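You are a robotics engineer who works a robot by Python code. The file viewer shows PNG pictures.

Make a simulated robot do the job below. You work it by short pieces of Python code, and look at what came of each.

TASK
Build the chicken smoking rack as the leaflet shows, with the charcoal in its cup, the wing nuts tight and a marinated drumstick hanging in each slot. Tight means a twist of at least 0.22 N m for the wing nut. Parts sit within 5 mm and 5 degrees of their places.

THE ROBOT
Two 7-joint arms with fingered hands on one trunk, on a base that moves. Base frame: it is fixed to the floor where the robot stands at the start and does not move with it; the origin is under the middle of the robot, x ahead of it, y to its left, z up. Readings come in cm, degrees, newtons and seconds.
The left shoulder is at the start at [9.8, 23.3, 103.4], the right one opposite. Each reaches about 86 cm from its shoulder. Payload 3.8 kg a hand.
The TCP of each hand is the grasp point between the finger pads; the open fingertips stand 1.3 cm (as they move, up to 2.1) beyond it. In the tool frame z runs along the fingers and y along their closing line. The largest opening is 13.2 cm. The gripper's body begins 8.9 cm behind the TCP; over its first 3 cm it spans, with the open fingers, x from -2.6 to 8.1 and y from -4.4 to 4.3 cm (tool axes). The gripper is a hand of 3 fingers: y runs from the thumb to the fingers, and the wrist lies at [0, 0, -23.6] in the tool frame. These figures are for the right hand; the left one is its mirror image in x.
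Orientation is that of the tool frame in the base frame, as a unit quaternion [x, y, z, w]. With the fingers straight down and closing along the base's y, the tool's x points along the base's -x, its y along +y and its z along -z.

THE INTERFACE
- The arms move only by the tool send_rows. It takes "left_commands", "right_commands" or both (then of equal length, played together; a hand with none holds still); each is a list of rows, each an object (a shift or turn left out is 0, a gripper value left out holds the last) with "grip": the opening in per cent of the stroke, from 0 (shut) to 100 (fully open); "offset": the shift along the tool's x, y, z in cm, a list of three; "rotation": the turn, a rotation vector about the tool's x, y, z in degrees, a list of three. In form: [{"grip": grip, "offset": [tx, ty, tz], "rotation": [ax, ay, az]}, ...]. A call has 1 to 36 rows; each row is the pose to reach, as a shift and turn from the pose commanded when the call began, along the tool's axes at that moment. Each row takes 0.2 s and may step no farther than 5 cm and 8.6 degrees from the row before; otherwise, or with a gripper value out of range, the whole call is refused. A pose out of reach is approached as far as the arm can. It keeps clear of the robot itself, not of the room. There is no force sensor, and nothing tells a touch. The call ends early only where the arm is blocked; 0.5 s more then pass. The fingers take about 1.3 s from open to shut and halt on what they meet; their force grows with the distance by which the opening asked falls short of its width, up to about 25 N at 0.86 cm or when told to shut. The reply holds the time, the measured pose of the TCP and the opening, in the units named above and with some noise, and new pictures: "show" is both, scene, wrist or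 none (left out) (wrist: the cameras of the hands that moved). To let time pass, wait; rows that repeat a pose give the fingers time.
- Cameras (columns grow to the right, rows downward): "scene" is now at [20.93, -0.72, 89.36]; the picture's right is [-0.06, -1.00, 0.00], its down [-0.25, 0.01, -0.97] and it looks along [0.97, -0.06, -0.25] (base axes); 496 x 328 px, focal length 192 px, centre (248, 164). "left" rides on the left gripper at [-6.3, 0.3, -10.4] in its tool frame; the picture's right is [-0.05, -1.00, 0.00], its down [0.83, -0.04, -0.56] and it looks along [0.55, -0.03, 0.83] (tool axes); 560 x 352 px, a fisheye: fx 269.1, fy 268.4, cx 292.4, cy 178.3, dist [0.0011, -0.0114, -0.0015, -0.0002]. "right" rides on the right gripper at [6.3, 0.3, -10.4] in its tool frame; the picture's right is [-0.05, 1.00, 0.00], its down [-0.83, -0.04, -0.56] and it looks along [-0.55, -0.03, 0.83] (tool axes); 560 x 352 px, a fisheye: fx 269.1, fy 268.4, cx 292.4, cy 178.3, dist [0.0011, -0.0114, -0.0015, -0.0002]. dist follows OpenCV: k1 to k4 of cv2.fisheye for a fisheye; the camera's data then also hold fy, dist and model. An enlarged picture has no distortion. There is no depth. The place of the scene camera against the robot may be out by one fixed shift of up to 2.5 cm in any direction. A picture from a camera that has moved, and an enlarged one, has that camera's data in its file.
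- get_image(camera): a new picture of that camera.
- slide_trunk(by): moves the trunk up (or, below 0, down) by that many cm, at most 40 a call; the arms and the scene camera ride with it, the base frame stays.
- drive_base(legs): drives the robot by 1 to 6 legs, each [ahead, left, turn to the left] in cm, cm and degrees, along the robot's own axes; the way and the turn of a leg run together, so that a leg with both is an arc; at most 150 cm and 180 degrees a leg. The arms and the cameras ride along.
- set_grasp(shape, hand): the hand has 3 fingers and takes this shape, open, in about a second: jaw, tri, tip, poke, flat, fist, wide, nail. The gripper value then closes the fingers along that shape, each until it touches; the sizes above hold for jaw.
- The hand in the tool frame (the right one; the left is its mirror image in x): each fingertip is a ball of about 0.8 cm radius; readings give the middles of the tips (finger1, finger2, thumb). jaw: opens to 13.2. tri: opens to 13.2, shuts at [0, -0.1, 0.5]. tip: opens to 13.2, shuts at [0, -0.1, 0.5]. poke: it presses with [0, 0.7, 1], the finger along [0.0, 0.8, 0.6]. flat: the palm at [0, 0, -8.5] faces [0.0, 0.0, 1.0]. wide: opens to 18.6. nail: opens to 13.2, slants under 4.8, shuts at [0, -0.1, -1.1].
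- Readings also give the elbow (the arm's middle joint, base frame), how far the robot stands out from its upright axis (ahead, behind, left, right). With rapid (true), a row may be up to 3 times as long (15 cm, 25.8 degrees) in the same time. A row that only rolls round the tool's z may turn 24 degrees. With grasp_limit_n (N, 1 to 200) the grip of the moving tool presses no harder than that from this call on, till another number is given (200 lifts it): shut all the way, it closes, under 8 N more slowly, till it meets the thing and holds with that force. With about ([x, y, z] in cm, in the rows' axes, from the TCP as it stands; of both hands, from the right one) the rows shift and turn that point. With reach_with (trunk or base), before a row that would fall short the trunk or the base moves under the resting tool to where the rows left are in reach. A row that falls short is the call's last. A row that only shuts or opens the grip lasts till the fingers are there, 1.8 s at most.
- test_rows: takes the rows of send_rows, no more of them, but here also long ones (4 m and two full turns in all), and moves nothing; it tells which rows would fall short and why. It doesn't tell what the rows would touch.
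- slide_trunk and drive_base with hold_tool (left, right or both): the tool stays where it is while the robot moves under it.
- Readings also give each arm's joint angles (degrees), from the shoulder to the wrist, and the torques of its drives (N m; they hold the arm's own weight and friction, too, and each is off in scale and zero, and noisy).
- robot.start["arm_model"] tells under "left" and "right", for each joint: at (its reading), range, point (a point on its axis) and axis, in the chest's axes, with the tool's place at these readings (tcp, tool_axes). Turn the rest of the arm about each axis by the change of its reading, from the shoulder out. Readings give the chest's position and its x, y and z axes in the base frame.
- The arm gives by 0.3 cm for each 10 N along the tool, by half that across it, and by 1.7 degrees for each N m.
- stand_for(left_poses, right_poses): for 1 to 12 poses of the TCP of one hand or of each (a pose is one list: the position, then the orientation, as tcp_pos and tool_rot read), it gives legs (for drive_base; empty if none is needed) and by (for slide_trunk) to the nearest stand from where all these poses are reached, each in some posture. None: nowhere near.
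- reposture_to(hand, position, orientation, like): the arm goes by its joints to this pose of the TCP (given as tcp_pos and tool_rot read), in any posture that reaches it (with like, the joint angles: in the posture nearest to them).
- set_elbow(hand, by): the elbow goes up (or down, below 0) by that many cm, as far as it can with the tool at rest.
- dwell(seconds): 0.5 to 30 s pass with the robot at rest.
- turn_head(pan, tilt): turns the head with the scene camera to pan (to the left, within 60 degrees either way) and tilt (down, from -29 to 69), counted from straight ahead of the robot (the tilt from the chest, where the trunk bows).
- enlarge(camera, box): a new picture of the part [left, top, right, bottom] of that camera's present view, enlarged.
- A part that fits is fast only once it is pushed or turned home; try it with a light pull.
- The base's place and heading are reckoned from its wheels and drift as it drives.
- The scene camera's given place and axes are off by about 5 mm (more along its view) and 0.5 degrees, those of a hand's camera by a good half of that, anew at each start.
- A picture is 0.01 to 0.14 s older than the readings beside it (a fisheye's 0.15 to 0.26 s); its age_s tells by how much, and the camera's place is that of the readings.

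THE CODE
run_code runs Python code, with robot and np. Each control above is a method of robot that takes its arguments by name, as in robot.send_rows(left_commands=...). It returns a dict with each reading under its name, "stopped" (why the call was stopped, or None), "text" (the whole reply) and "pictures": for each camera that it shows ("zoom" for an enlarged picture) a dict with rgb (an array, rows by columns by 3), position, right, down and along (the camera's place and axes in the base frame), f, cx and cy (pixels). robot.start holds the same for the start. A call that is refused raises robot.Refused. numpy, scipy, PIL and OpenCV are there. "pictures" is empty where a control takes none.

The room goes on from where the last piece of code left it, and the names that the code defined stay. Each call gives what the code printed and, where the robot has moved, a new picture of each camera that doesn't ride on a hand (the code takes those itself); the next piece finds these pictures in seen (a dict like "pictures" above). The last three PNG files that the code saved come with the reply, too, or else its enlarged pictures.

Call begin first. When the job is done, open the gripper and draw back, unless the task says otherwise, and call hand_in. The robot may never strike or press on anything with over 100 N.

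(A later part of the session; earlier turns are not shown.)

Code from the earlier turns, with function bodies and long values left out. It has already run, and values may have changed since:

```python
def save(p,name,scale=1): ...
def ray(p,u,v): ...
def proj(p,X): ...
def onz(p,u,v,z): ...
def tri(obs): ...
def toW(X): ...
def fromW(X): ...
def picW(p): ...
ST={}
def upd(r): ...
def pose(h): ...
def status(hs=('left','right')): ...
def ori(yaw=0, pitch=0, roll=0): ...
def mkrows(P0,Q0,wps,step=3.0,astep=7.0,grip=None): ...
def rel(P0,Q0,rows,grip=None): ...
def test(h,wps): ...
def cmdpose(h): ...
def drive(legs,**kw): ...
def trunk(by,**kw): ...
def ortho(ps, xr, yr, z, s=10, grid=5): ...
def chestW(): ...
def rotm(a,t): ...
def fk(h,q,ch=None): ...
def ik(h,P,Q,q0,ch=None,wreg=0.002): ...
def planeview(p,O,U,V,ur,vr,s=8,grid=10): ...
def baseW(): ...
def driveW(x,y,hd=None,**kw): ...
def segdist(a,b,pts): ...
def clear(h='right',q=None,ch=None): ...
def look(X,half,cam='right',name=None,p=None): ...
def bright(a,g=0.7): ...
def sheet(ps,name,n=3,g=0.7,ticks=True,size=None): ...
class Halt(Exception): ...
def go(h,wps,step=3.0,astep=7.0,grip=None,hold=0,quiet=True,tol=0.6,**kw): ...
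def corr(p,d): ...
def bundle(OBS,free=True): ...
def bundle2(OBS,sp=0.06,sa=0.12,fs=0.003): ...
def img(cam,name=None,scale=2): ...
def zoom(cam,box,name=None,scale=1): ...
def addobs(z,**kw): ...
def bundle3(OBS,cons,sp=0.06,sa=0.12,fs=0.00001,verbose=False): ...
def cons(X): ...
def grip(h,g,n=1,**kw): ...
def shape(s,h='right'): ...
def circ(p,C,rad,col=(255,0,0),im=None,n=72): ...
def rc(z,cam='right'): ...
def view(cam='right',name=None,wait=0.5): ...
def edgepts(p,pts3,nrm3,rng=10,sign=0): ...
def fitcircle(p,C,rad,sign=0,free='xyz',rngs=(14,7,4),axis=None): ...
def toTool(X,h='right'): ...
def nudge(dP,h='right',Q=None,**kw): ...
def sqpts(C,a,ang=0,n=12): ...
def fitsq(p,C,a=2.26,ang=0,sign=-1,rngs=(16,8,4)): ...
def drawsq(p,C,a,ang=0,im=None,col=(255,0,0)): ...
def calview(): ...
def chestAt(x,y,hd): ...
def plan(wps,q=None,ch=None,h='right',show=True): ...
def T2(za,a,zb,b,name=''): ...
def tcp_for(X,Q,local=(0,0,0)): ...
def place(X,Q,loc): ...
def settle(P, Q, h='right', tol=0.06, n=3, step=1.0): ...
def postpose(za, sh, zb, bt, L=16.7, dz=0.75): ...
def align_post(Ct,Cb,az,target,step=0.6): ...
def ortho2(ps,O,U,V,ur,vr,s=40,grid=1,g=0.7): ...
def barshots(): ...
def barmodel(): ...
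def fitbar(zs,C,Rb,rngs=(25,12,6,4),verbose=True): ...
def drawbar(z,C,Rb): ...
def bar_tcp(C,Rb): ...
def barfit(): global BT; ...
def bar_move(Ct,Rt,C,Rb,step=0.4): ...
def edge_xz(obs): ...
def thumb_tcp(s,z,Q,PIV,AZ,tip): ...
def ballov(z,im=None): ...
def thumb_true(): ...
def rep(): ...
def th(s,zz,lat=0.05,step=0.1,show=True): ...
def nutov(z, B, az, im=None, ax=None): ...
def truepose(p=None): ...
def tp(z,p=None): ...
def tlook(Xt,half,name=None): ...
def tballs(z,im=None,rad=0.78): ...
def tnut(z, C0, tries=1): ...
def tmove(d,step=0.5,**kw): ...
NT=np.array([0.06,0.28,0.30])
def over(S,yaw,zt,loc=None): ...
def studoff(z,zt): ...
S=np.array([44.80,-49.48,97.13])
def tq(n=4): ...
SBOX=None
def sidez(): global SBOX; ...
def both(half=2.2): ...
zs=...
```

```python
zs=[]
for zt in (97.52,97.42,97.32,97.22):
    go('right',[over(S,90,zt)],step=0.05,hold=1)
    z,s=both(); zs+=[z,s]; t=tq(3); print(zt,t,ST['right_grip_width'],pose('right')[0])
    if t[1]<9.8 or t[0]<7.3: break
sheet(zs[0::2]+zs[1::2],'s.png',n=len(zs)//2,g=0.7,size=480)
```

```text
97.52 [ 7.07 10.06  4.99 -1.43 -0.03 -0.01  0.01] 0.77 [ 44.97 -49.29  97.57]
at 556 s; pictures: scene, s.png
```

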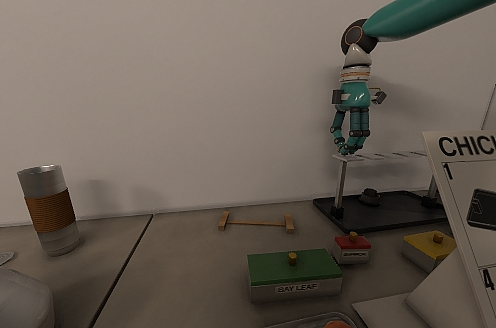

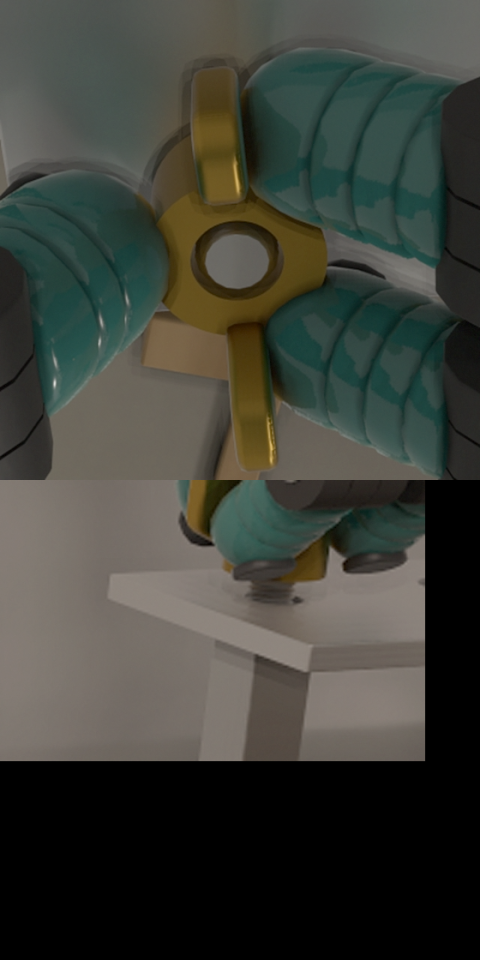

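```python
PITCH=0.125
def screw(y0,y1,z0,astep=6,pitch=PITCH,**kw):
    n=int(np.ceil(abs(y1-y0)/astep)); ys=np.linspace(y0,y1,n+1)[1:]
    go('right',[over(S,y,z0+(y-y0)/360*pitch) for y in ys],astep=astep+0.5,hold=1,**kw)
    return z0+(y1-y0)/360*pitch
zs=[]; zt=97.52; y=90
for y1 in (20,-60,-140,-215):
    zt=screw(y,y1,zt); y=y1
    z,s=both(); zs+=[z,s]; t=tq(2); print(y,round(zt,2),t,ST['right_grip_width'],ST['right_joint angles'],ST['right_fingertips'])
    if abs(t[6])>0.15 or abs(t[0]-7.8)>3 or abs(t[1]-10.3)>3: break
sheet(zs[0::2]+zs[1::2],'s.png',n=len(zs)//2,g=0.7,size=480)
```

```text
20 97.5 [ 8.07 10.43  5.43 -1.9  -0.04  0.    0.06] 0.79 [58.2, 105.8, -64.8, 86.4, 107.4, -77.3, -79.6] [[1.27, 0.99, 0.43], [-1.22, 1.22, 0.58], [0.01, -1.31, 0.37]]
-60 97.47 [ 6.88 10.84  4.35 -1.95 -0.25 -0.19  0.05] 0.75 [56.2, 106.5, -63.3, 87.2, 107.9, -76.6, 0.2] [[1.16, 1.05, 0.49], [-1.22, 1.22, 0.58], [0.04, -1.19, 0.42]]
-140 97.44 [ 6.74 10.72  4.58 -1.35  0.05 -0.14  0.07] 0.83 [55.0, 106.1, -61.6, 87.6, 107.4, -76.9, 81.3] [[1.16, 1.05, 0.49], [-1.22, 1.22, 0.58], [0.04, -1.19, 0.24]]
-215 97.41 [ 7.73 11.2   5.28 -1.65  0.05 -0.08  0.05] 0.76 [54.2, 105.3, -60.2, 86.5, 107.0, -77.7, 155.9] [[1.16, 1.05, 0.49], [-1.22, 1.22, 0.58], [-0.04, -1.36, 0.32]]
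at 575 s; pictures: scene, s.png
```

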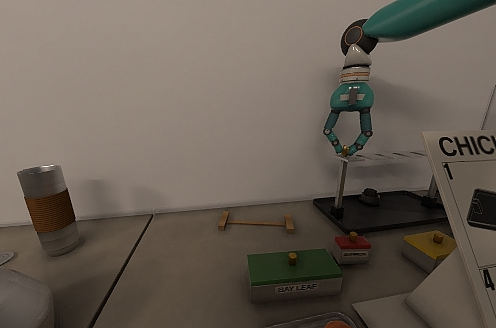

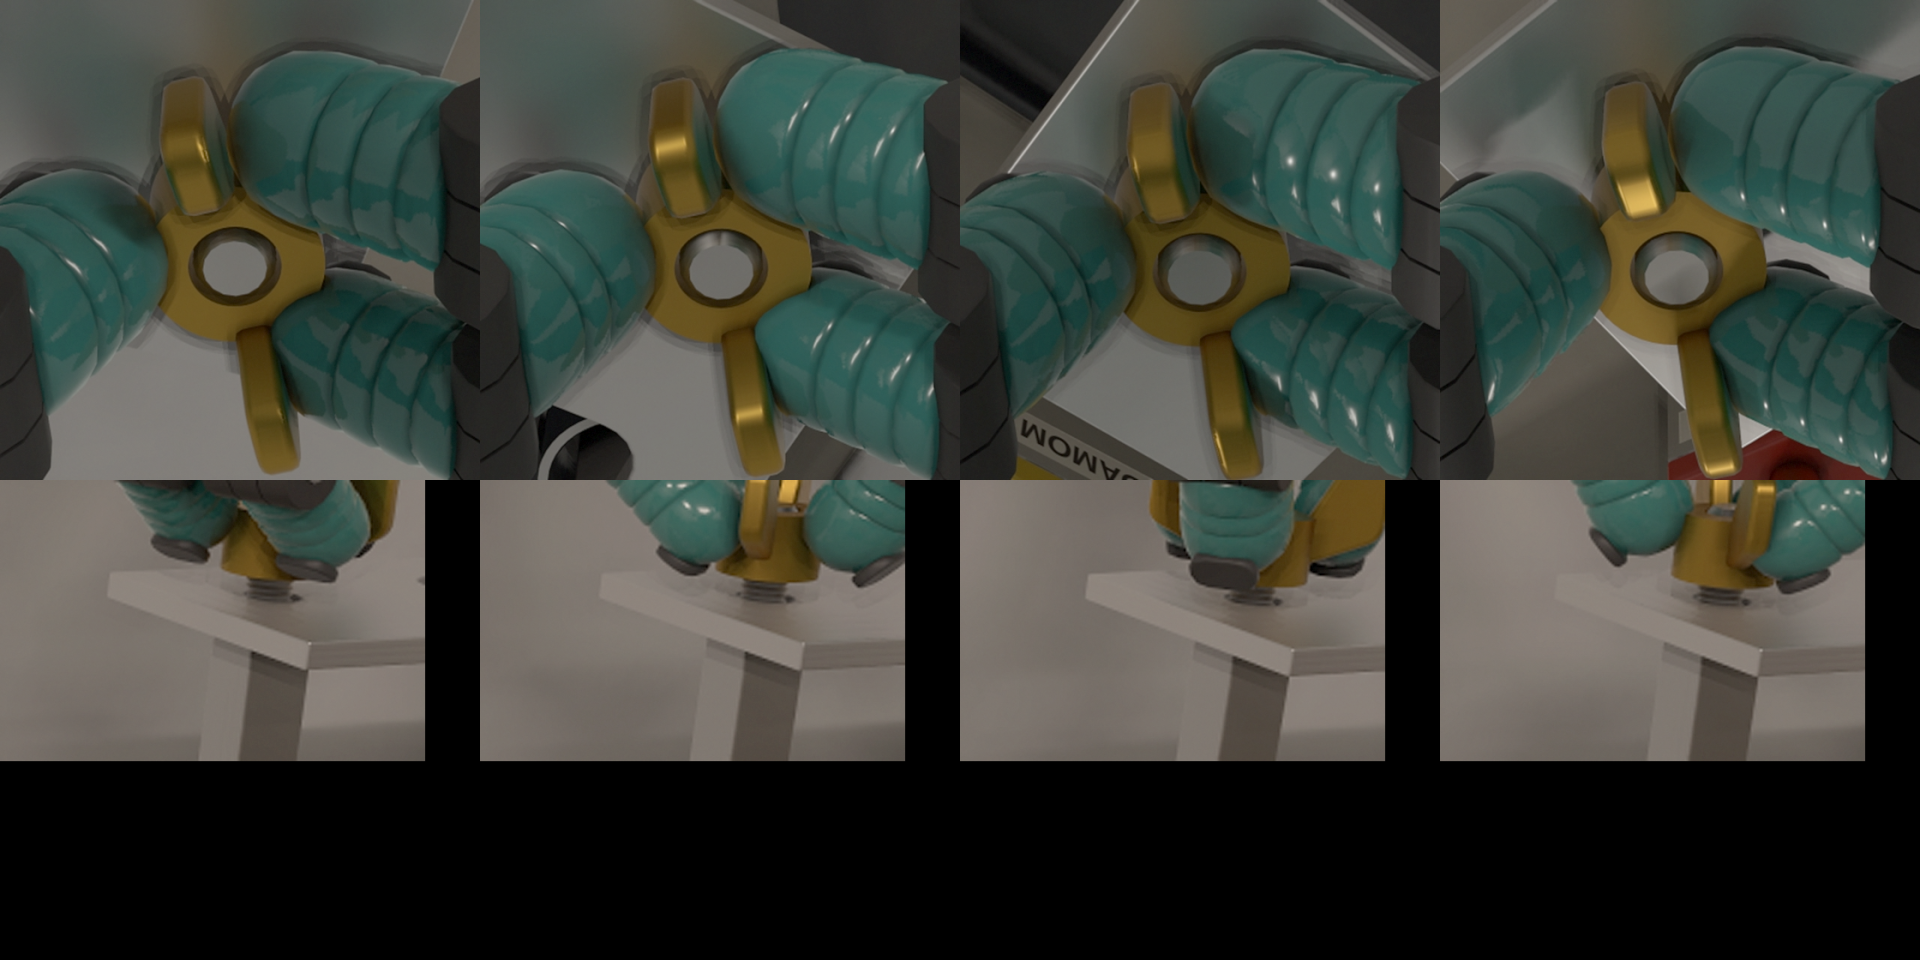

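```python
grip('right',38)
P0,Q0=cmdpose('right'); Pfix=np.array([S[0],S[1],97.6])
obs=[];zs=[]
def nutfit(z,C0):
    C,r,e=fitcircle(z,C0,0.84,free='xyz',rngs=(30,14,7,4)); return C,e
for yy in (-215,-155,-95,-25):
    go('right',[(Pfix,ori(yy))],step=0.3,astep=8,hold=1)
    z,s=both(2.6); C,e=nutfit(z,[0,0,0.55]); obs.append((yy,C)); print(yy,C,round(e,2)); zs+=[circ(z,C,0.84),s]
sheet(zs[0::2]+zs[1::2],'s.png',n=len(zs)//2,g=0.8,size=480)
```

```text
-215 [0.13 0.01 0.43] 0.19
-155 [0.1  0.05 0.45] 0.23
-95 [0.08 0.08 0.42] 0.26
-25 [0.   0.11 0.49] 0.22
at 586 s; pictures: scene, s.png
```

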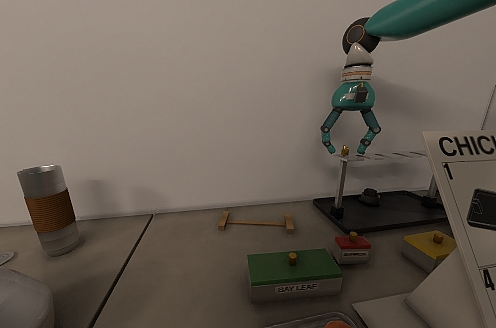

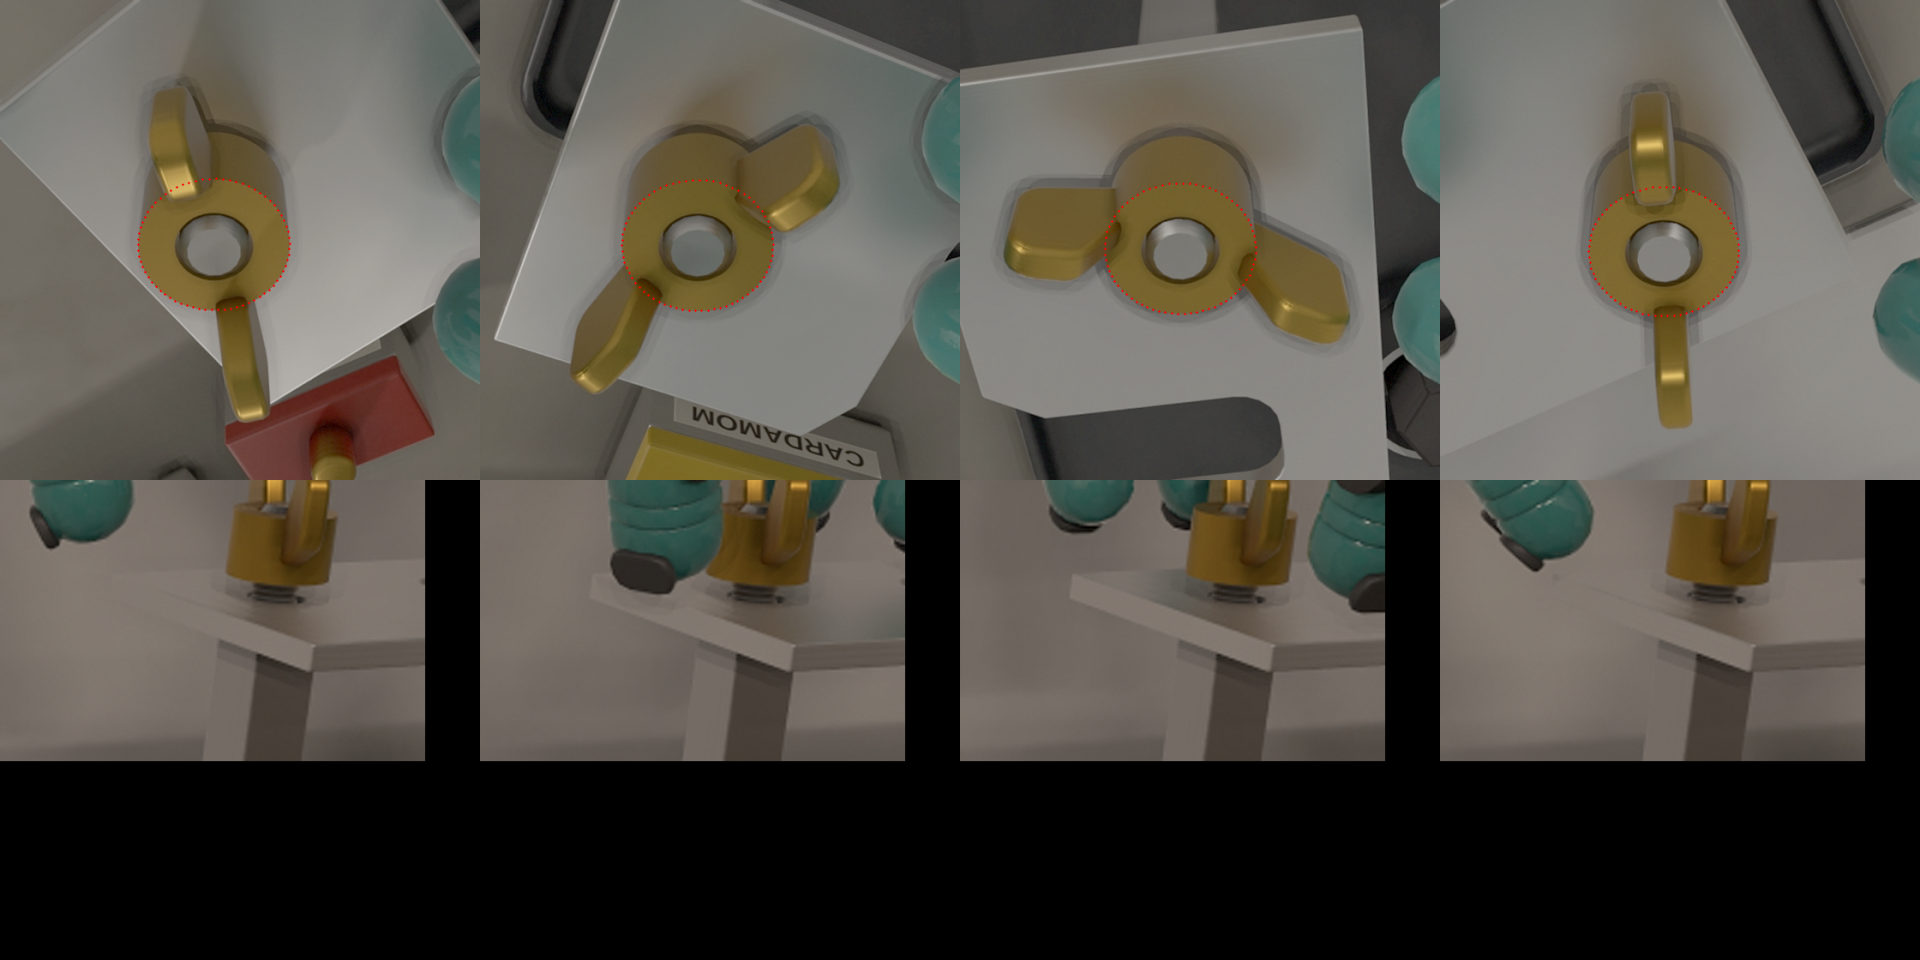

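```python
S=np.array([44.87,-49.49,97.13]); NT=np.array([-0.04,0.22,0.3])
def wingaz(z,C):
    # direction of the wings in the tool frame from a polar scan of the picture
    im=z['rgb'].astype(float); best=[]
    for az in np.arange(-90,90,1.0):
        d=np.array([np.cos(np.radians(az)),np.sin(np.radians(az)),0]); n=np.array([-d[1],d[0],0])
        pts=np.array([C+sg*r_*d+[0,0,-h]+w*n for sg in(1,-1) for r_,h in((1.4,0.8),(1.6,0.8),(1.75,0.7),(1.75,0.3),(1.75,0)) for w in(-0.2,0,0.2)])
        uv=proj(z,pts).astype(int); ok=(uv[:,0]>=0)&(uv[:,0]<im.shape[1])&(uv[:,1]>=0)&(uv[:,1]<im.shape[0])
        c=im[uv[ok,1],uv[ok,0]]; best.append(np.mean((c[:,0]-c[:,2])/(c[:,0]+c[:,2]+1)>0.25) if ok.any() else 0)
    best=np.array(best); azs=np.arange(-90,90,1.0); m=best>=best.max()-0.04
    return float(np.degrees(np.angle(np.mean(np.exp(2j*np.radians(azs[m]))))/2)),float(best.max())
print(wingaz(z,C))
zs=[]; zt=97.56; y=-25
go('right',[over(S,y,zt)],step=0.3,hold=1)
grip('right',0,grasp_limit_n=8)
z,s=both(); zs+=[z,s]; print(tq(2),ST['right_fingertips'])
for y1 in (-90,-150,-215):
    zt=screw(y,y1,zt); y=y1
    z,s=both(); zs+=[z,s]; t=tq(2); print(y,round(zt,2),t,ST['right_grip_width'],ST['right_joint angles'][6])
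    if abs(t[6])>0.15 or abs(t[0]-7.8)>3 or abs(t[1]-10.3)>3: break
sheet(zs[0::2]+zs[1::2],'s.png',n=len(zs)//2,g=0.7,size=480)
```

```text
(1.9999999999999996, 0.8333333333333334)
[ 7.72 12.98  5.74 -1.71 -0.07 -0.13 -0.04] [[1.22, 1.03, 0.43], [-1.18, 1.13, 0.67], [-0.05, -1.26, 0.31]]
-90 97.54 [ 7.48 13.12  5.44 -2.   -0.06 -0.16  0.04] 0.59 31.2
-150 97.52 [ 8.23 13.47  5.77 -1.75 -0.02 -0.12  0.07] 0.55 91.6
at 598 s; pictures: scene, s.png
```

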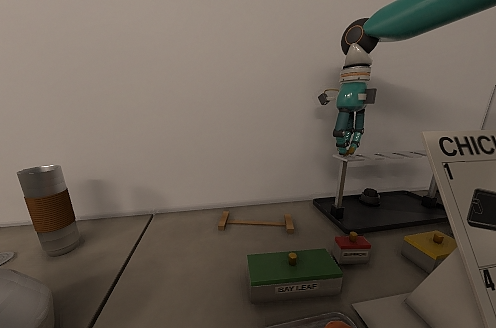

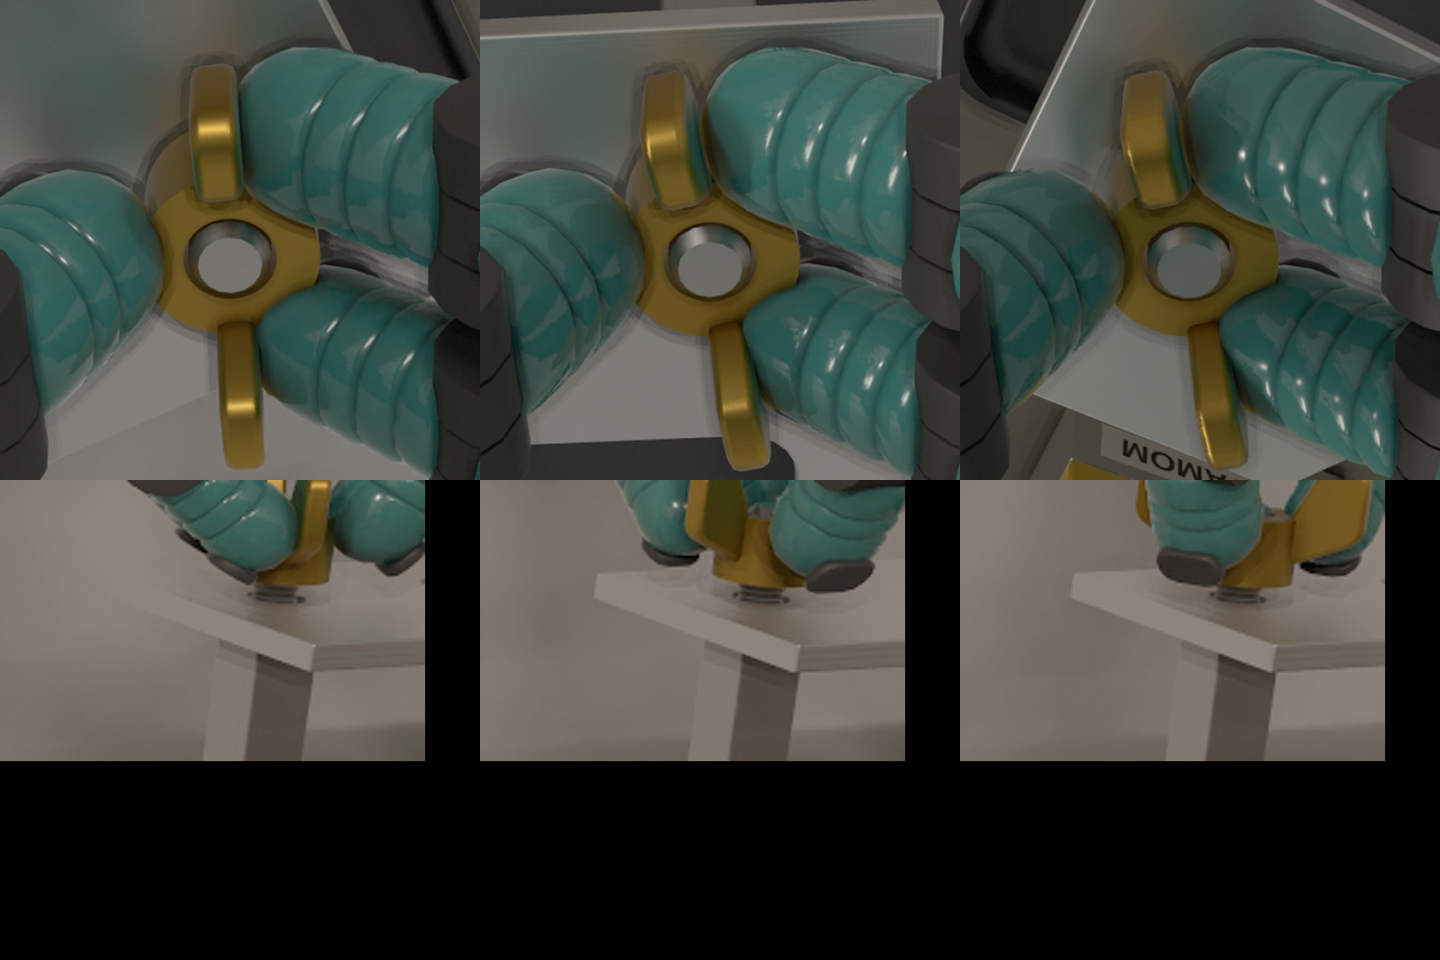

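```python
def regrip(y_now,zt,force=8,half=2.6):
    # open, swing back to the wings, centre on the nut, close
    grip('right',38)
    go('right',[(np.array([S[0],S[1],zt+0.05]),ori(y_now))],step=0.3)
    yb=y_now+190
    go('right',[(np.array([S[0],S[1],zt+0.05]),ori(y)) for y in np.linspace(y_now,yb,5)[1:]],astep=8.3,hold=1)
    view(); z=tlook([0.06,0.1,0.6],half); C,e=nutfit(z,[0.05,0.05,0.45]); az,sc=wingaz(z,C)
    print('nut in tool',C,round(e,2),'wings',round(az,1),round(sc,2))
    if e>0.8 or sc<0.6 or np.hypot(C[0]-0.06,C[1]-0.05)>0.3: save(circ(z,C,0.84),'err.png'); raise Halt('nut not as expected')
    yb=yb-az   # tool z points down, so a positive tool angle is a negative yaw
    zt2=zt+0.05-(C[2]-0.43)
    go('right',[over(S,yb,zt2)],step=0.3,hold=1)
    grip('right',0,grasp_limit_n=force)
    return yb,zt2
def stroke(y,zt,y_end,piece=45,lim=0.14,zs=None):
    while y>y_end+0.1:
        y1=max(y-piece,y_end); zt=screw(y,y1,zt); y=y1
        t=np.array(ST['right_joint torques']); t2=tq(2); print(round(y),round(zt,2),t2,ST['right_grip_width'])
        if t2[6]>lim or abs(t2[0]-7.8)>3.5 or abs(t2[1]-11)>3.5: return y,zt,True
    return y,zt,False
zs=[]
zt-=0.07; go('right',[over(S,y,zt)],step=0.05,hold=1); print(tq(2))
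y,zt,hit=stroke(y,zt,-212,piece=62)
z,s=both(); zs+=[z,s]
if not hit:
    y,zt=regrip(y,zt); print(y,zt,tq(2))
    zt-=0.06; go('right',[over(S,y,zt)],step=0.05,hold=1)
    z,s=both(); zs+=[z,s]
    y,zt,hit=stroke(y,zt,-212,piece=48)
    z,s=both(); zs+=[z,s]
sheet(zs[0::2]+zs[1::2],'s.png',n=len(zs)//2,g=0.7,size=480)
```

```text
[ 8.07 12.71  5.62 -1.8  -0.01 -0.17  0.04]
-212 97.43 [ 8.07 12.62  5.42 -1.43  0.1  -0.12 -0.02] 0.57
nut in tool [0.06 0.01 0.41] 0.2 wings 4.0 0.83
-26.0 97.4941834965172 [ 7.79 12.9   5.73 -1.59 -0.02 -0.05  0.02]
-74 97.42 [ 7.29 13.38  5.59 -1.81 -0.2  -0.02  0.02] 0.83
right at [ 44.53 -49.07  97.4 ] err [-0.18  0.27 -0.  ] ang [-0.24  0.1  -0.14] w 0.83
-122 97.4 [ 7.58 13.42  5.34 -1.92 -0.19 -0.12  0.04] 0.83
-170 97.38 [ 7.67 13.13  5.46 -1.55 -0.06 -0.16  0.01] 0.84
-212 97.37 [ 7.55 13.33  5.22 -1.63  0.   -0.12  0.03] 0.84
at 629 s; pictures: scene, s.png
```

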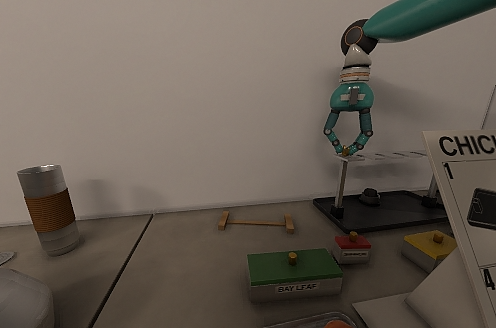

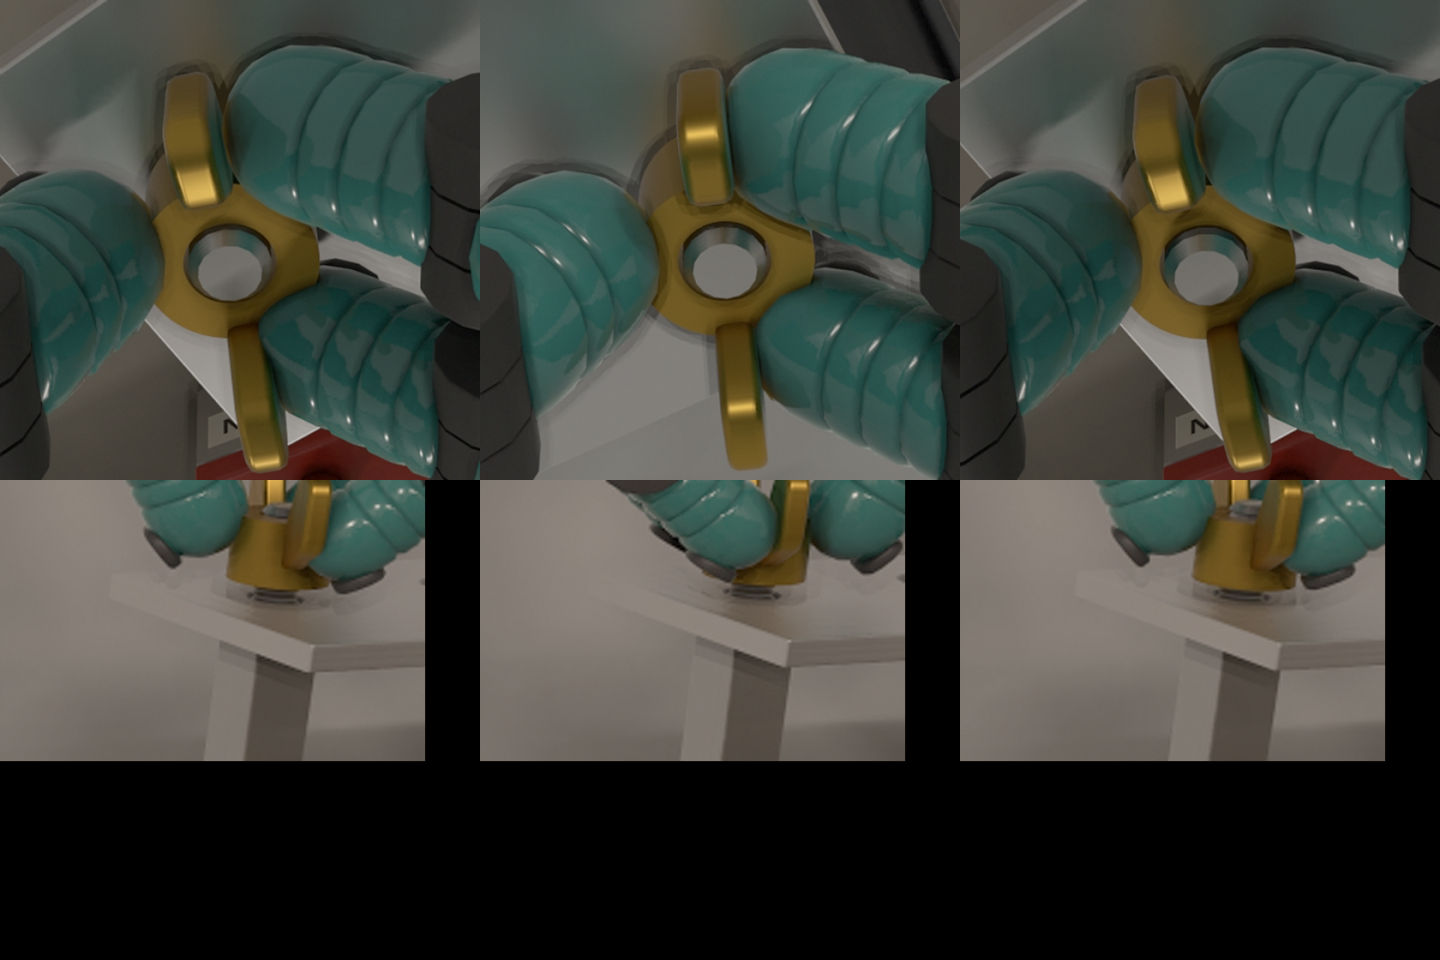

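```python
zs=[]
y,zt=regrip(y,zt); print(y,zt,tq(2))
z,s=both(); zs+=[z,s]
zt-=0.14; go('right',[over(S,y,zt)],step=0.05,hold=1); print(tq(2))
z,s=both(); zs+=[z,s]
y,zt,hit=stroke(y,zt,-212,piece=32,lim=0.12)
z,s=both(); zs+=[z,s]
sheet(zs[0::2]+zs[1::2],'s.png',n=len(zs)//2,g=0.7,size=480)
```

```text
nut in tool [0.08 0.04 0.35] 0.25 wings 2.5 0.83
-24.5 97.49779645437332 [ 8.13 12.86  5.89 -1.75 -0.01 -0.01  0.01]
right at [ 44.54 -49.37  97.35] err [-0.2   0.3  -0.01] ang [ 0.2  -0.3  -0.11] w 0.82
[ 6.79 12.38  4.77 -1.16 -0.01  0.01  0.  ]
right at [ 44.39 -49.35  97.4 ] err [-0.27  0.23  0.05] ang [ 0.16 -0.02  0.13] w 0.65
-56 97.35 [ 7.49 12.56  5.59 -1.82 -0.09  0.1   0.04] 0.72
-88 97.34 [ 7.39 13.    5.21 -1.94 -0.14  0.01  0.02] 0.66
right at [ 44.54 -49.1   97.41] err [-0.16  0.24  0.09] ang [-0.22 -0.13  0.02] w 0.75
-120 97.32 [ 7.29 13.43  5.27 -1.7  -0.16 -0.08  0.04] 0.75
-152 97.31 [ 6.87 12.5   4.87 -1.37 -0.11 -0.12 -0.04] 0.69
right at [ 44.65 -49.13  97.23] err [-0.28  0.15 -0.07] ang [-0.31 -0.1   0.17] w 0.78
-184 97.3 [ 7.06 12.69  4.75 -1.43 -0.08 -0.1  -0.  ] 0.77
-212 97.29 [ 7.89 12.86  5.23 -1.39 -0.01 -0.23  0.01] 0.77
at 660 s; pictures: scene, s.png
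```

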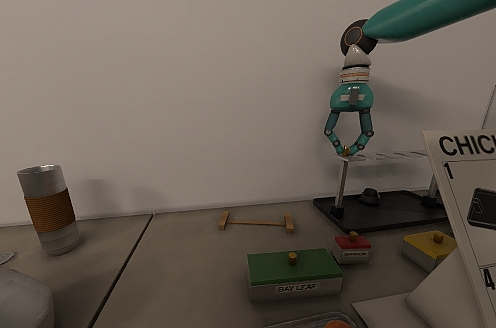

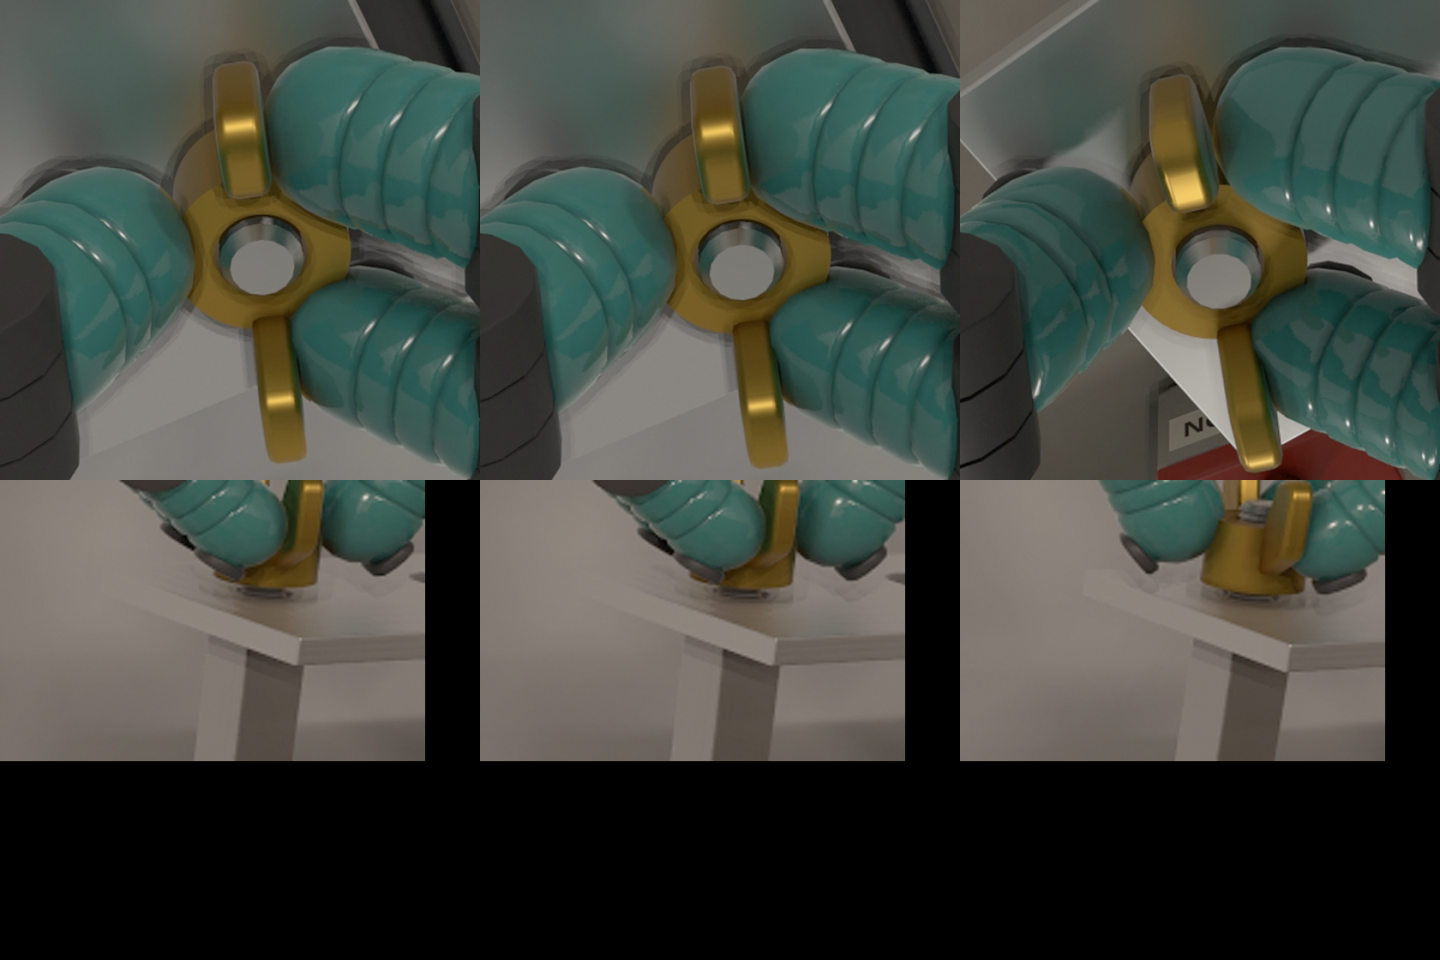

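```python
def lag():
    view(wait=0); z=tlook([0.06,0.28,0.6],2.6); C,r,e=fitcircle(z,[0.05,0.28,0.38],0.43,free='xyr',rngs=(25,10,5)); az,sc=wingaz(z,C); return az,C,z
def stroke(y,zt,y_end,piece=45,lim=0.14,laglim=20,pitch=PITCH,astep=6):
    while y>y_end+0.1:
        y1=max(y-piece,y_end); zt=screw(y,y1,zt,pitch=pitch,astep=astep); y=y1
        t2=tq(3); az,C,z=lag(); print(round(y),round(zt,2),t2,ST['right_grip_width'],'wings',round(az,1),C[:2])
        if t2[6]>lim or abs(az)>laglim or abs(t2[0]-7.5)>3.5 or abs(t2[1]-12)>3.5: return y,zt,True
    return y,zt,False
zs=[]
y,zt=regrip(y,zt,force=12); print(y,zt,tq(2))
zt-=0.05; go('right',[over(S,y,zt)],step=0.05,hold=1)
z,s=both(); zs+=[z,s]
y,zt,hit=stroke(y,zt,-212,piece=24,lim=0.12)
z,s=both(); zs+=[z,s]
sheet(zs[0::2]+zs[1::2],'s.png',n=len(zs)//2,g=0.7,size=480)
```

```text
nut in tool [0.02 0.05 0.37] 0.27 wings 2.5 0.83
-24.5 97.4008089460878 [ 8.17 14.45  6.11 -1.71 -0.04 -0.03  0.  ]
-48 97.34 [ 7.56 14.41  5.63 -1.83 -0.12  0.02  0.01] 0.67 wings -13.0 [-0.16  0.38]
-72 97.33 [ 7.61 13.65  5.83 -1.88 -0.12  0.03  0.07] 0.65 wings -11.4 [-0.16  0.39]
-96 97.33 [ 8.46 14.69  6.22 -2.17 -0.22 -0.11  0.07] 0.66 wings -11.8 [-0.15  0.42]
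-120 97.32 [ 8.3  14.74  6.28 -2.09 -0.18 -0.12  0.02] 0.66 wings -11.7 [-0.16  0.42]
-144 97.31 [ 8.41 14.58  6.23 -2.01 -0.16 -0.11  0.  ] 0.66 wings -11.7 [-0.17  0.42]
-168 97.3 [ 8.2  14.64  6.4  -1.74 -0.13 -0.1   0.  ] 0.67 wings -13.5 [-0.17  0.43]
-192 97.29 [ 8.34 14.38  6.12 -1.74 -0.07 -0.14 -0.01] 0.67 wings -12.4 [-0.13  0.43]
-212 97.29 [ 8.66 14.87  6.3  -1.65 -0.04 -0.17  0.02] 0.72 wings -13.6 [-0.19  0.38]
at 695 s; pictures: scene, s.png
```

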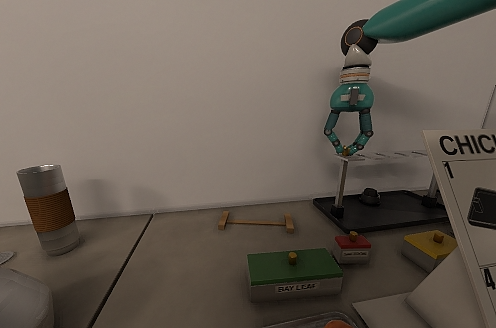

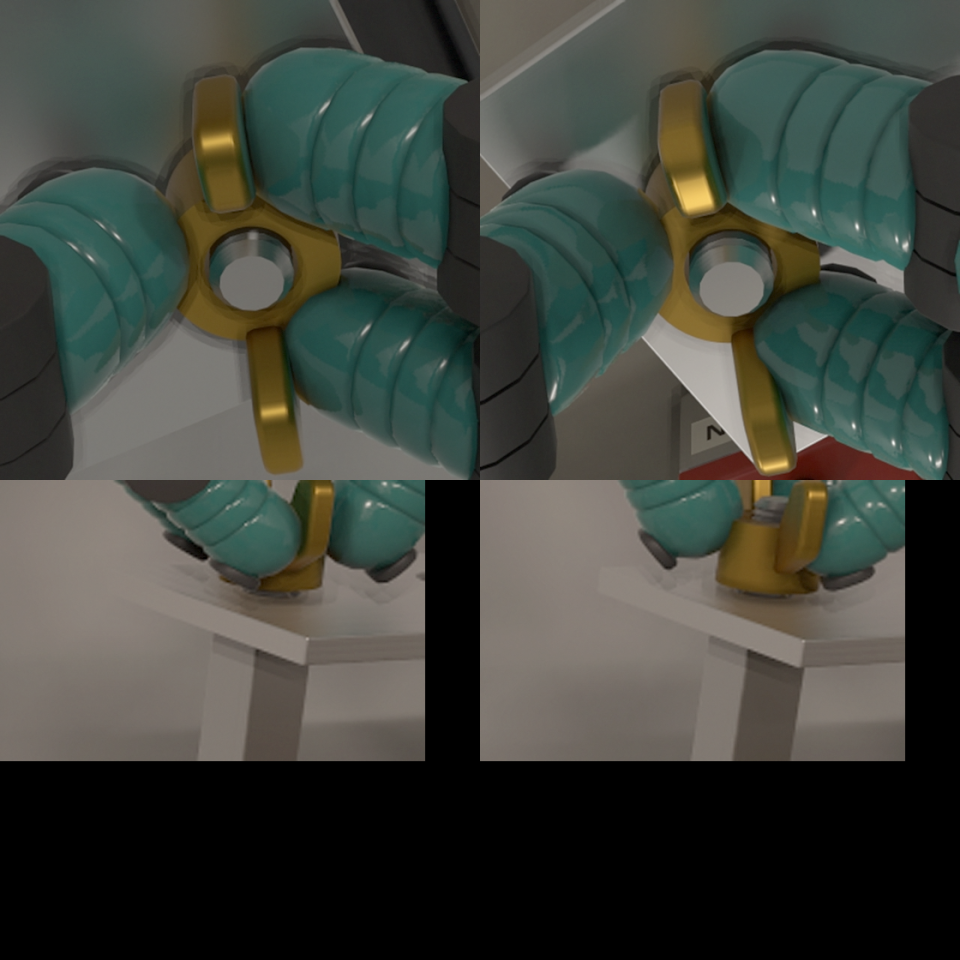

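```python
zs=[]
status(['right'])
y,zt=regrip(y,zt,force=20); print(y,zt,tq(3))
zt-=0.05; go('right',[over(S,y,zt)],step=0.05,hold=1)
z,s=both(); zs+=[z,s]
def stroke(y,zt,y_end,piece=45,lim=0.14,laglim=20,pitch=PITCH,astep=6,n=3):
    while y>y_end+0.1:
        y1=max(y-piece,y_end); zt=screw(y,y1,zt,pitch=pitch,astep=astep); y=y1
        t2=tq(n); az,C,z=lag(); P,Q=truepose(); print(round(y),round(zt,2),t2,ST['right_grip_width'],'wings',round(az,1),C[:2],'yaw err',round(np.degrees((Q*ori(y).inv()).as_rotvec()[2]),2))
        if t2[6]>lim or abs(az)>laglim or abs(t2[0]-7.5)>4 or abs(t2[1]-13.5)>5: return y,zt,True
    return y,zt,False
y,zt,hit=stroke(y,zt,-212,piece=12,lim=0.15,laglim=22,astep=4)
z,s=both(); zs+=[z,s]
sheet(zs[0::2]+zs[1::2],'s.png',n=len(zs)//2,g=0.7,size=480)
```

```text
t 694.9 base [-18.59 -20.39] 34.7 chest [-20.01 -21.39 118.18] trunk [-48.0, 0.2]
right [ 44.92 -49.14  97.33] x [ 0.85 -0.53  0.  ] y [-0.53 -0.85 -0.  ] z [ 0. -0. -1.] w 0.72 jaw
   q [40.4, 104.4, -44.6, 86.0, 105.7, -79.0, 153.2] elbow [ 18.44 -62.3  125.83] tq [8.62, 14.6, 6.6, -1.6, -0.05, -0.15, 0.03]
nut in tool [0.04 0.07 0.37] 0.23 wings 1.5 0.83
right at [ 44.5  -49.44  97.32] err [-0.24  0.24 -0.07] ang [-0.21 -0.27 -0.06] w 4.98
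-23.5 97.3943008844829 [ 8.31 14.36  6.22 -1.98 -0.07  0.02 -0.02]
right at [ 44.53 -49.45  97.29] err [-0.22  0.22 -0.05] ang [-0.21 -0.27 -0.06] w 0.72
right at [ 44.52 -49.4   97.28] err [-0.19  0.25 -0.06] ang [-0.16 -0.    0.38] w 0.75
-36 97.34 [ 7.54 14.32  5.91 -1.93 -0.07  0.03  0.03] 0.75 wings -11.5 [-0.17  0.3 ] yaw err 0.33
-48 97.34 [ 7.44 14.38  5.69 -1.92 -0.14  0.01  0.01] 0.71 wings -11.7 [-0.13  0.32] yaw err 0.31
-60 97.33 [ 7.63 14.47  5.71 -2.05 -0.13 -0.06  0.03] 0.71 wings -11.7 [-0.14  0.31] yaw err 0.22
-72 97.33 [ 7.88 14.87  6.18 -2.02 -0.15 -0.09  0.02] 0.71 wings -12.0 [-0.13  0.31] yaw err 0.25
-84 97.32 [ 8.29 15.24  6.36 -2.06 -0.22 -0.1   0.01] 0.71 wings -12.3 [-0.01  0.39] yaw err 0.17
-96 97.32 [ 8.01 15.35  6.2  -1.96 -0.17 -0.1   0.01] 0.71 wings -12.0 [-0.14  0.29] yaw err 0.26
-108 97.32 [ 8.28 15.37  6.17 -1.93 -0.2  -0.1   0.03] 0.71 wings -13.0 [-0.03  0.39] yaw err 0.0
-120 97.31 [ 8.26 15.25  6.35 -2.18 -0.17 -0.08  0.04] 0.71 wings -12.0 [-0.18  0.27] yaw err -0.09
-132 97.31 [ 7.92 15.41  6.34 -2.01 -0.19 -0.12  0.02] 0.7 wings -12.0 [-0.03  0.33] yaw err 0.03
-144 97.3 [ 8.16 15.33  6.28 -1.99 -0.17 -0.12  0.  ] 0.7 wings -11.0 [0.05 0.19] yaw err 0.05
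-156 97.3 [ 8.1  15.27  6.06 -2.12 -0.2  -0.12  0.05] 0.7 wings -12.0 [0.02 0.3 ] yaw err -0.04
-168 97.29 [ 8.25 15.27  6.17 -2.03 -0.15 -0.12  0.02] 0.7 wings -10.5 [-0.17  0.3 ] yaw err -0.02
-180 97.29 [ 8.26 14.92  6.22 -1.9  -0.04 -0.12  0.04] 0.7 wings -12.3 [-0.19  0.28] yaw err 0.01
-192 97.29 [ 8.32 14.93  6.15 -1.73 -0.03 -0.18  0.04] 0.7 wings -13.4 [-0.15  0.28] yaw err -0.03
right at [ 44.76 -49.17  97.14] err [-0.23  0.14 -0.14] ang [-0.02  0.16 -0.06] w 0.7
-204 97.28 [ 8.23 14.81  6.29 -1.72 -0.02 -0.17  0.02] 0.7 wings -10.0 [0.02 0.2 ] yaw err -0.02
right at [ 44.79 -49.17  97.14] err [-0.23  0.16 -0.14] ang [0.16 0.01 0.35] w 0.7
-212 97.28 [ 7.96 14.99  6.13 -1.56  0.01 -0.14  0.01] 0.69 wings -10.0 [-0.    0.23] yaw err 0.26
at 749 s; pictures: scene, s.png
```

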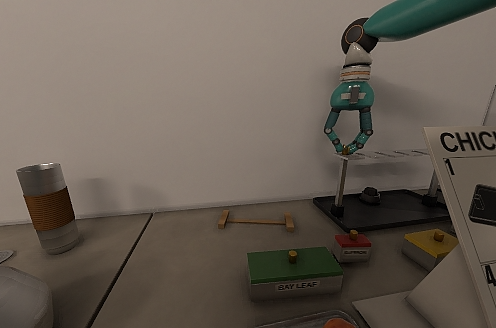

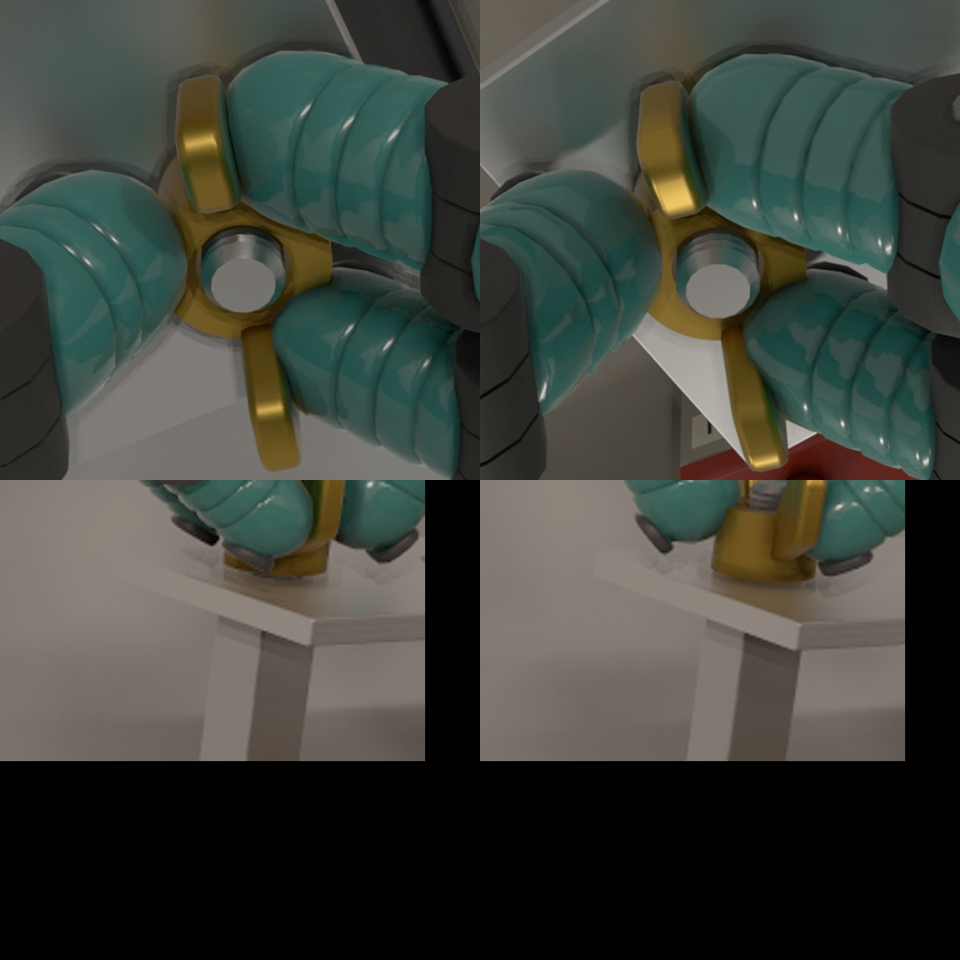

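```python
zs=[]
status(['right']); print(clear())
SBOX=None
y,zt=regrip(y,zt,force=20); print(y,zt,tq(3))
zt-=0.05; go('right',[over(S,y,zt)],step=0.05,hold=1)
z,s=both(); zs+=[z,s]
y,zt,hit=stroke(y,zt,-212,piece=12,lim=0.15,laglim=22,astep=4)
z,s=both(); zs+=[z,s]
sheet(zs[0::2]+zs[1::2],'s.png',n=len(zs)//2,g=0.7,size=480)
```

```text
t 748.8 base [-18.59 -20.39] 34.7 chest [-19.72 -21.39 118.05] trunk [-47.7, 0.4]
right [ 44.78 -49.16  97.15] x [ 0.85 -0.52 -0.  ] y [-0.52 -0.85 -0.  ] z [-0.  0. -1.] w 0.68 jaw
   q [35.9, 104.8, -39.2, 86.0, 106.2, -79.3, 153.0] elbow [ 18.77 -62.39 125.64] tq [8.51, 15.0, 6.33, -1.93, 0.0, -0.1, 0.03]
[14.9  16.34 22.19 29.21]
right at [ 44.58 -49.35  97.51] err [-0.29  0.14  0.18] ang [0.16 0.01 0.24] w 4.96
right at [ 44.57 -49.41  97.49] err [-0.3   0.08  0.16] ang [-0.09  0.07 -0.03] w 4.94
nut in tool [0.03 0.07 0.6 ] 0.22 wings 0.0 0.83
right at [ 44.45 -49.57  97.29] err [-0.3   0.11  0.13] ang [-0.09  0.07  0.08] w 4.94
-22.0 97.16098489803441 [ 7.44 14.08  5.81 -1.62  0.01  0.02 -0.03]
right at [ 44.45 -49.59  97.25] err [-0.3   0.08  0.14] ang [-0.09  0.07 -0.03] w 0.65
-34 97.11 [ 6.46 13.9   4.85 -1.34 -0.02  0.05  0.05] 0.65 wings -13.0 [-0.1  0.5] yaw err 0.19
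-46 97.1 [ 6.26 13.61  4.86 -1.47 -0.01  0.06  0.05] 0.66 wings -10.0 [-0.03  0.35] yaw err 0.11
-58 97.1 [ 6.65 13.53  4.95 -1.63 -0.09 -0.    0.  ] 0.66 wings -9.0 [0.09 0.39] yaw err 0.18
right at [ 44.36 -49.39  97.22] err [-0.29  0.14  0.13] ang [-0.06  0.1   0.14] w 0.61
-70 97.09 [ 6.44 14.05  4.92 -1.72 -0.15  0.01  0.  ] 0.64 wings -13.0 [-0.1   0.48] yaw err 0.32
right at [ 44.36 -49.34  97.21] err [-0.29  0.15  0.12] ang [0.   0.   0.16] w 0.58
-82 97.09 [ 6.4  13.82  4.83 -1.84 -0.17  0.01  0.05] 0.61 wings -10.4 [0.03 0.27] yaw err 0.13
-94 97.09 [ 6.5  13.95  4.67 -1.57 -0.15 -0.04  0.01] 0.6 wings -10.6 [-0.06  0.42] yaw err -0.13
-106 97.08 [ 7.2  14.29  5.38 -2.06 -0.2  -0.    0.01] 0.64 wings -11.3 [-0.13  0.49] yaw err 0.0
-118 97.08 [ 6.82 14.96  5.31 -1.65 -0.2  -0.09  0.05] 0.64 wings -10.5 [0.16 0.5 ] yaw err 0.27
-130 97.07 [ 6.83 14.78  5.27 -1.95 -0.27 -0.12  0.04] 0.58 wings -9.5 [0.04 0.54] yaw err 0.03
-142 97.07 [ 6.86 14.47  5.31 -1.79 -0.21 -0.1   0.04] 0.57 wings -13.5 [0.02 0.48] yaw err -0.02
-154 97.07 [ 7.31 14.65  5.45 -1.88 -0.2  -0.15  0.  ] 0.57 wings -10.7 [0.18 0.31] yaw err -0.07
-166 97.06 [ 7.2  14.57  5.25 -1.71 -0.13 -0.15  0.04] 0.57 wings -11.5 [-0.22  0.49] yaw err 0.09
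right at [ 44.73 -49.01  97.09] err [-0.17  0.26  0.03] ang [-0.56 -0.12  0.03] w 0.57
-178 97.06 [ 7.06 14.69  5.34 -1.78 -0.14 -0.15  0.04] 0.58 wings -13.5 [0.05 0.5 ] yaw err 0.03
-190 97.05 [ 7.09 14.53  5.41 -2.   -0.15 -0.13  0.04] 0.58 wings -10.2 [0.12 0.46] yaw err -0.02
-202 97.05 [ 7.32 14.69  5.65 -1.58 -0.09 -0.16  0.03] 0.68 wings -9.7 [0.13 0.44] yaw err 0.13
-212 97.05 [ 7.11 14.48  5.47 -1.45 -0.02 -0.15  0.02] 0.62 wings -9.7 [0.12 0.42] yaw err -0.17
at 803 s; pictures: scene, s.png
```

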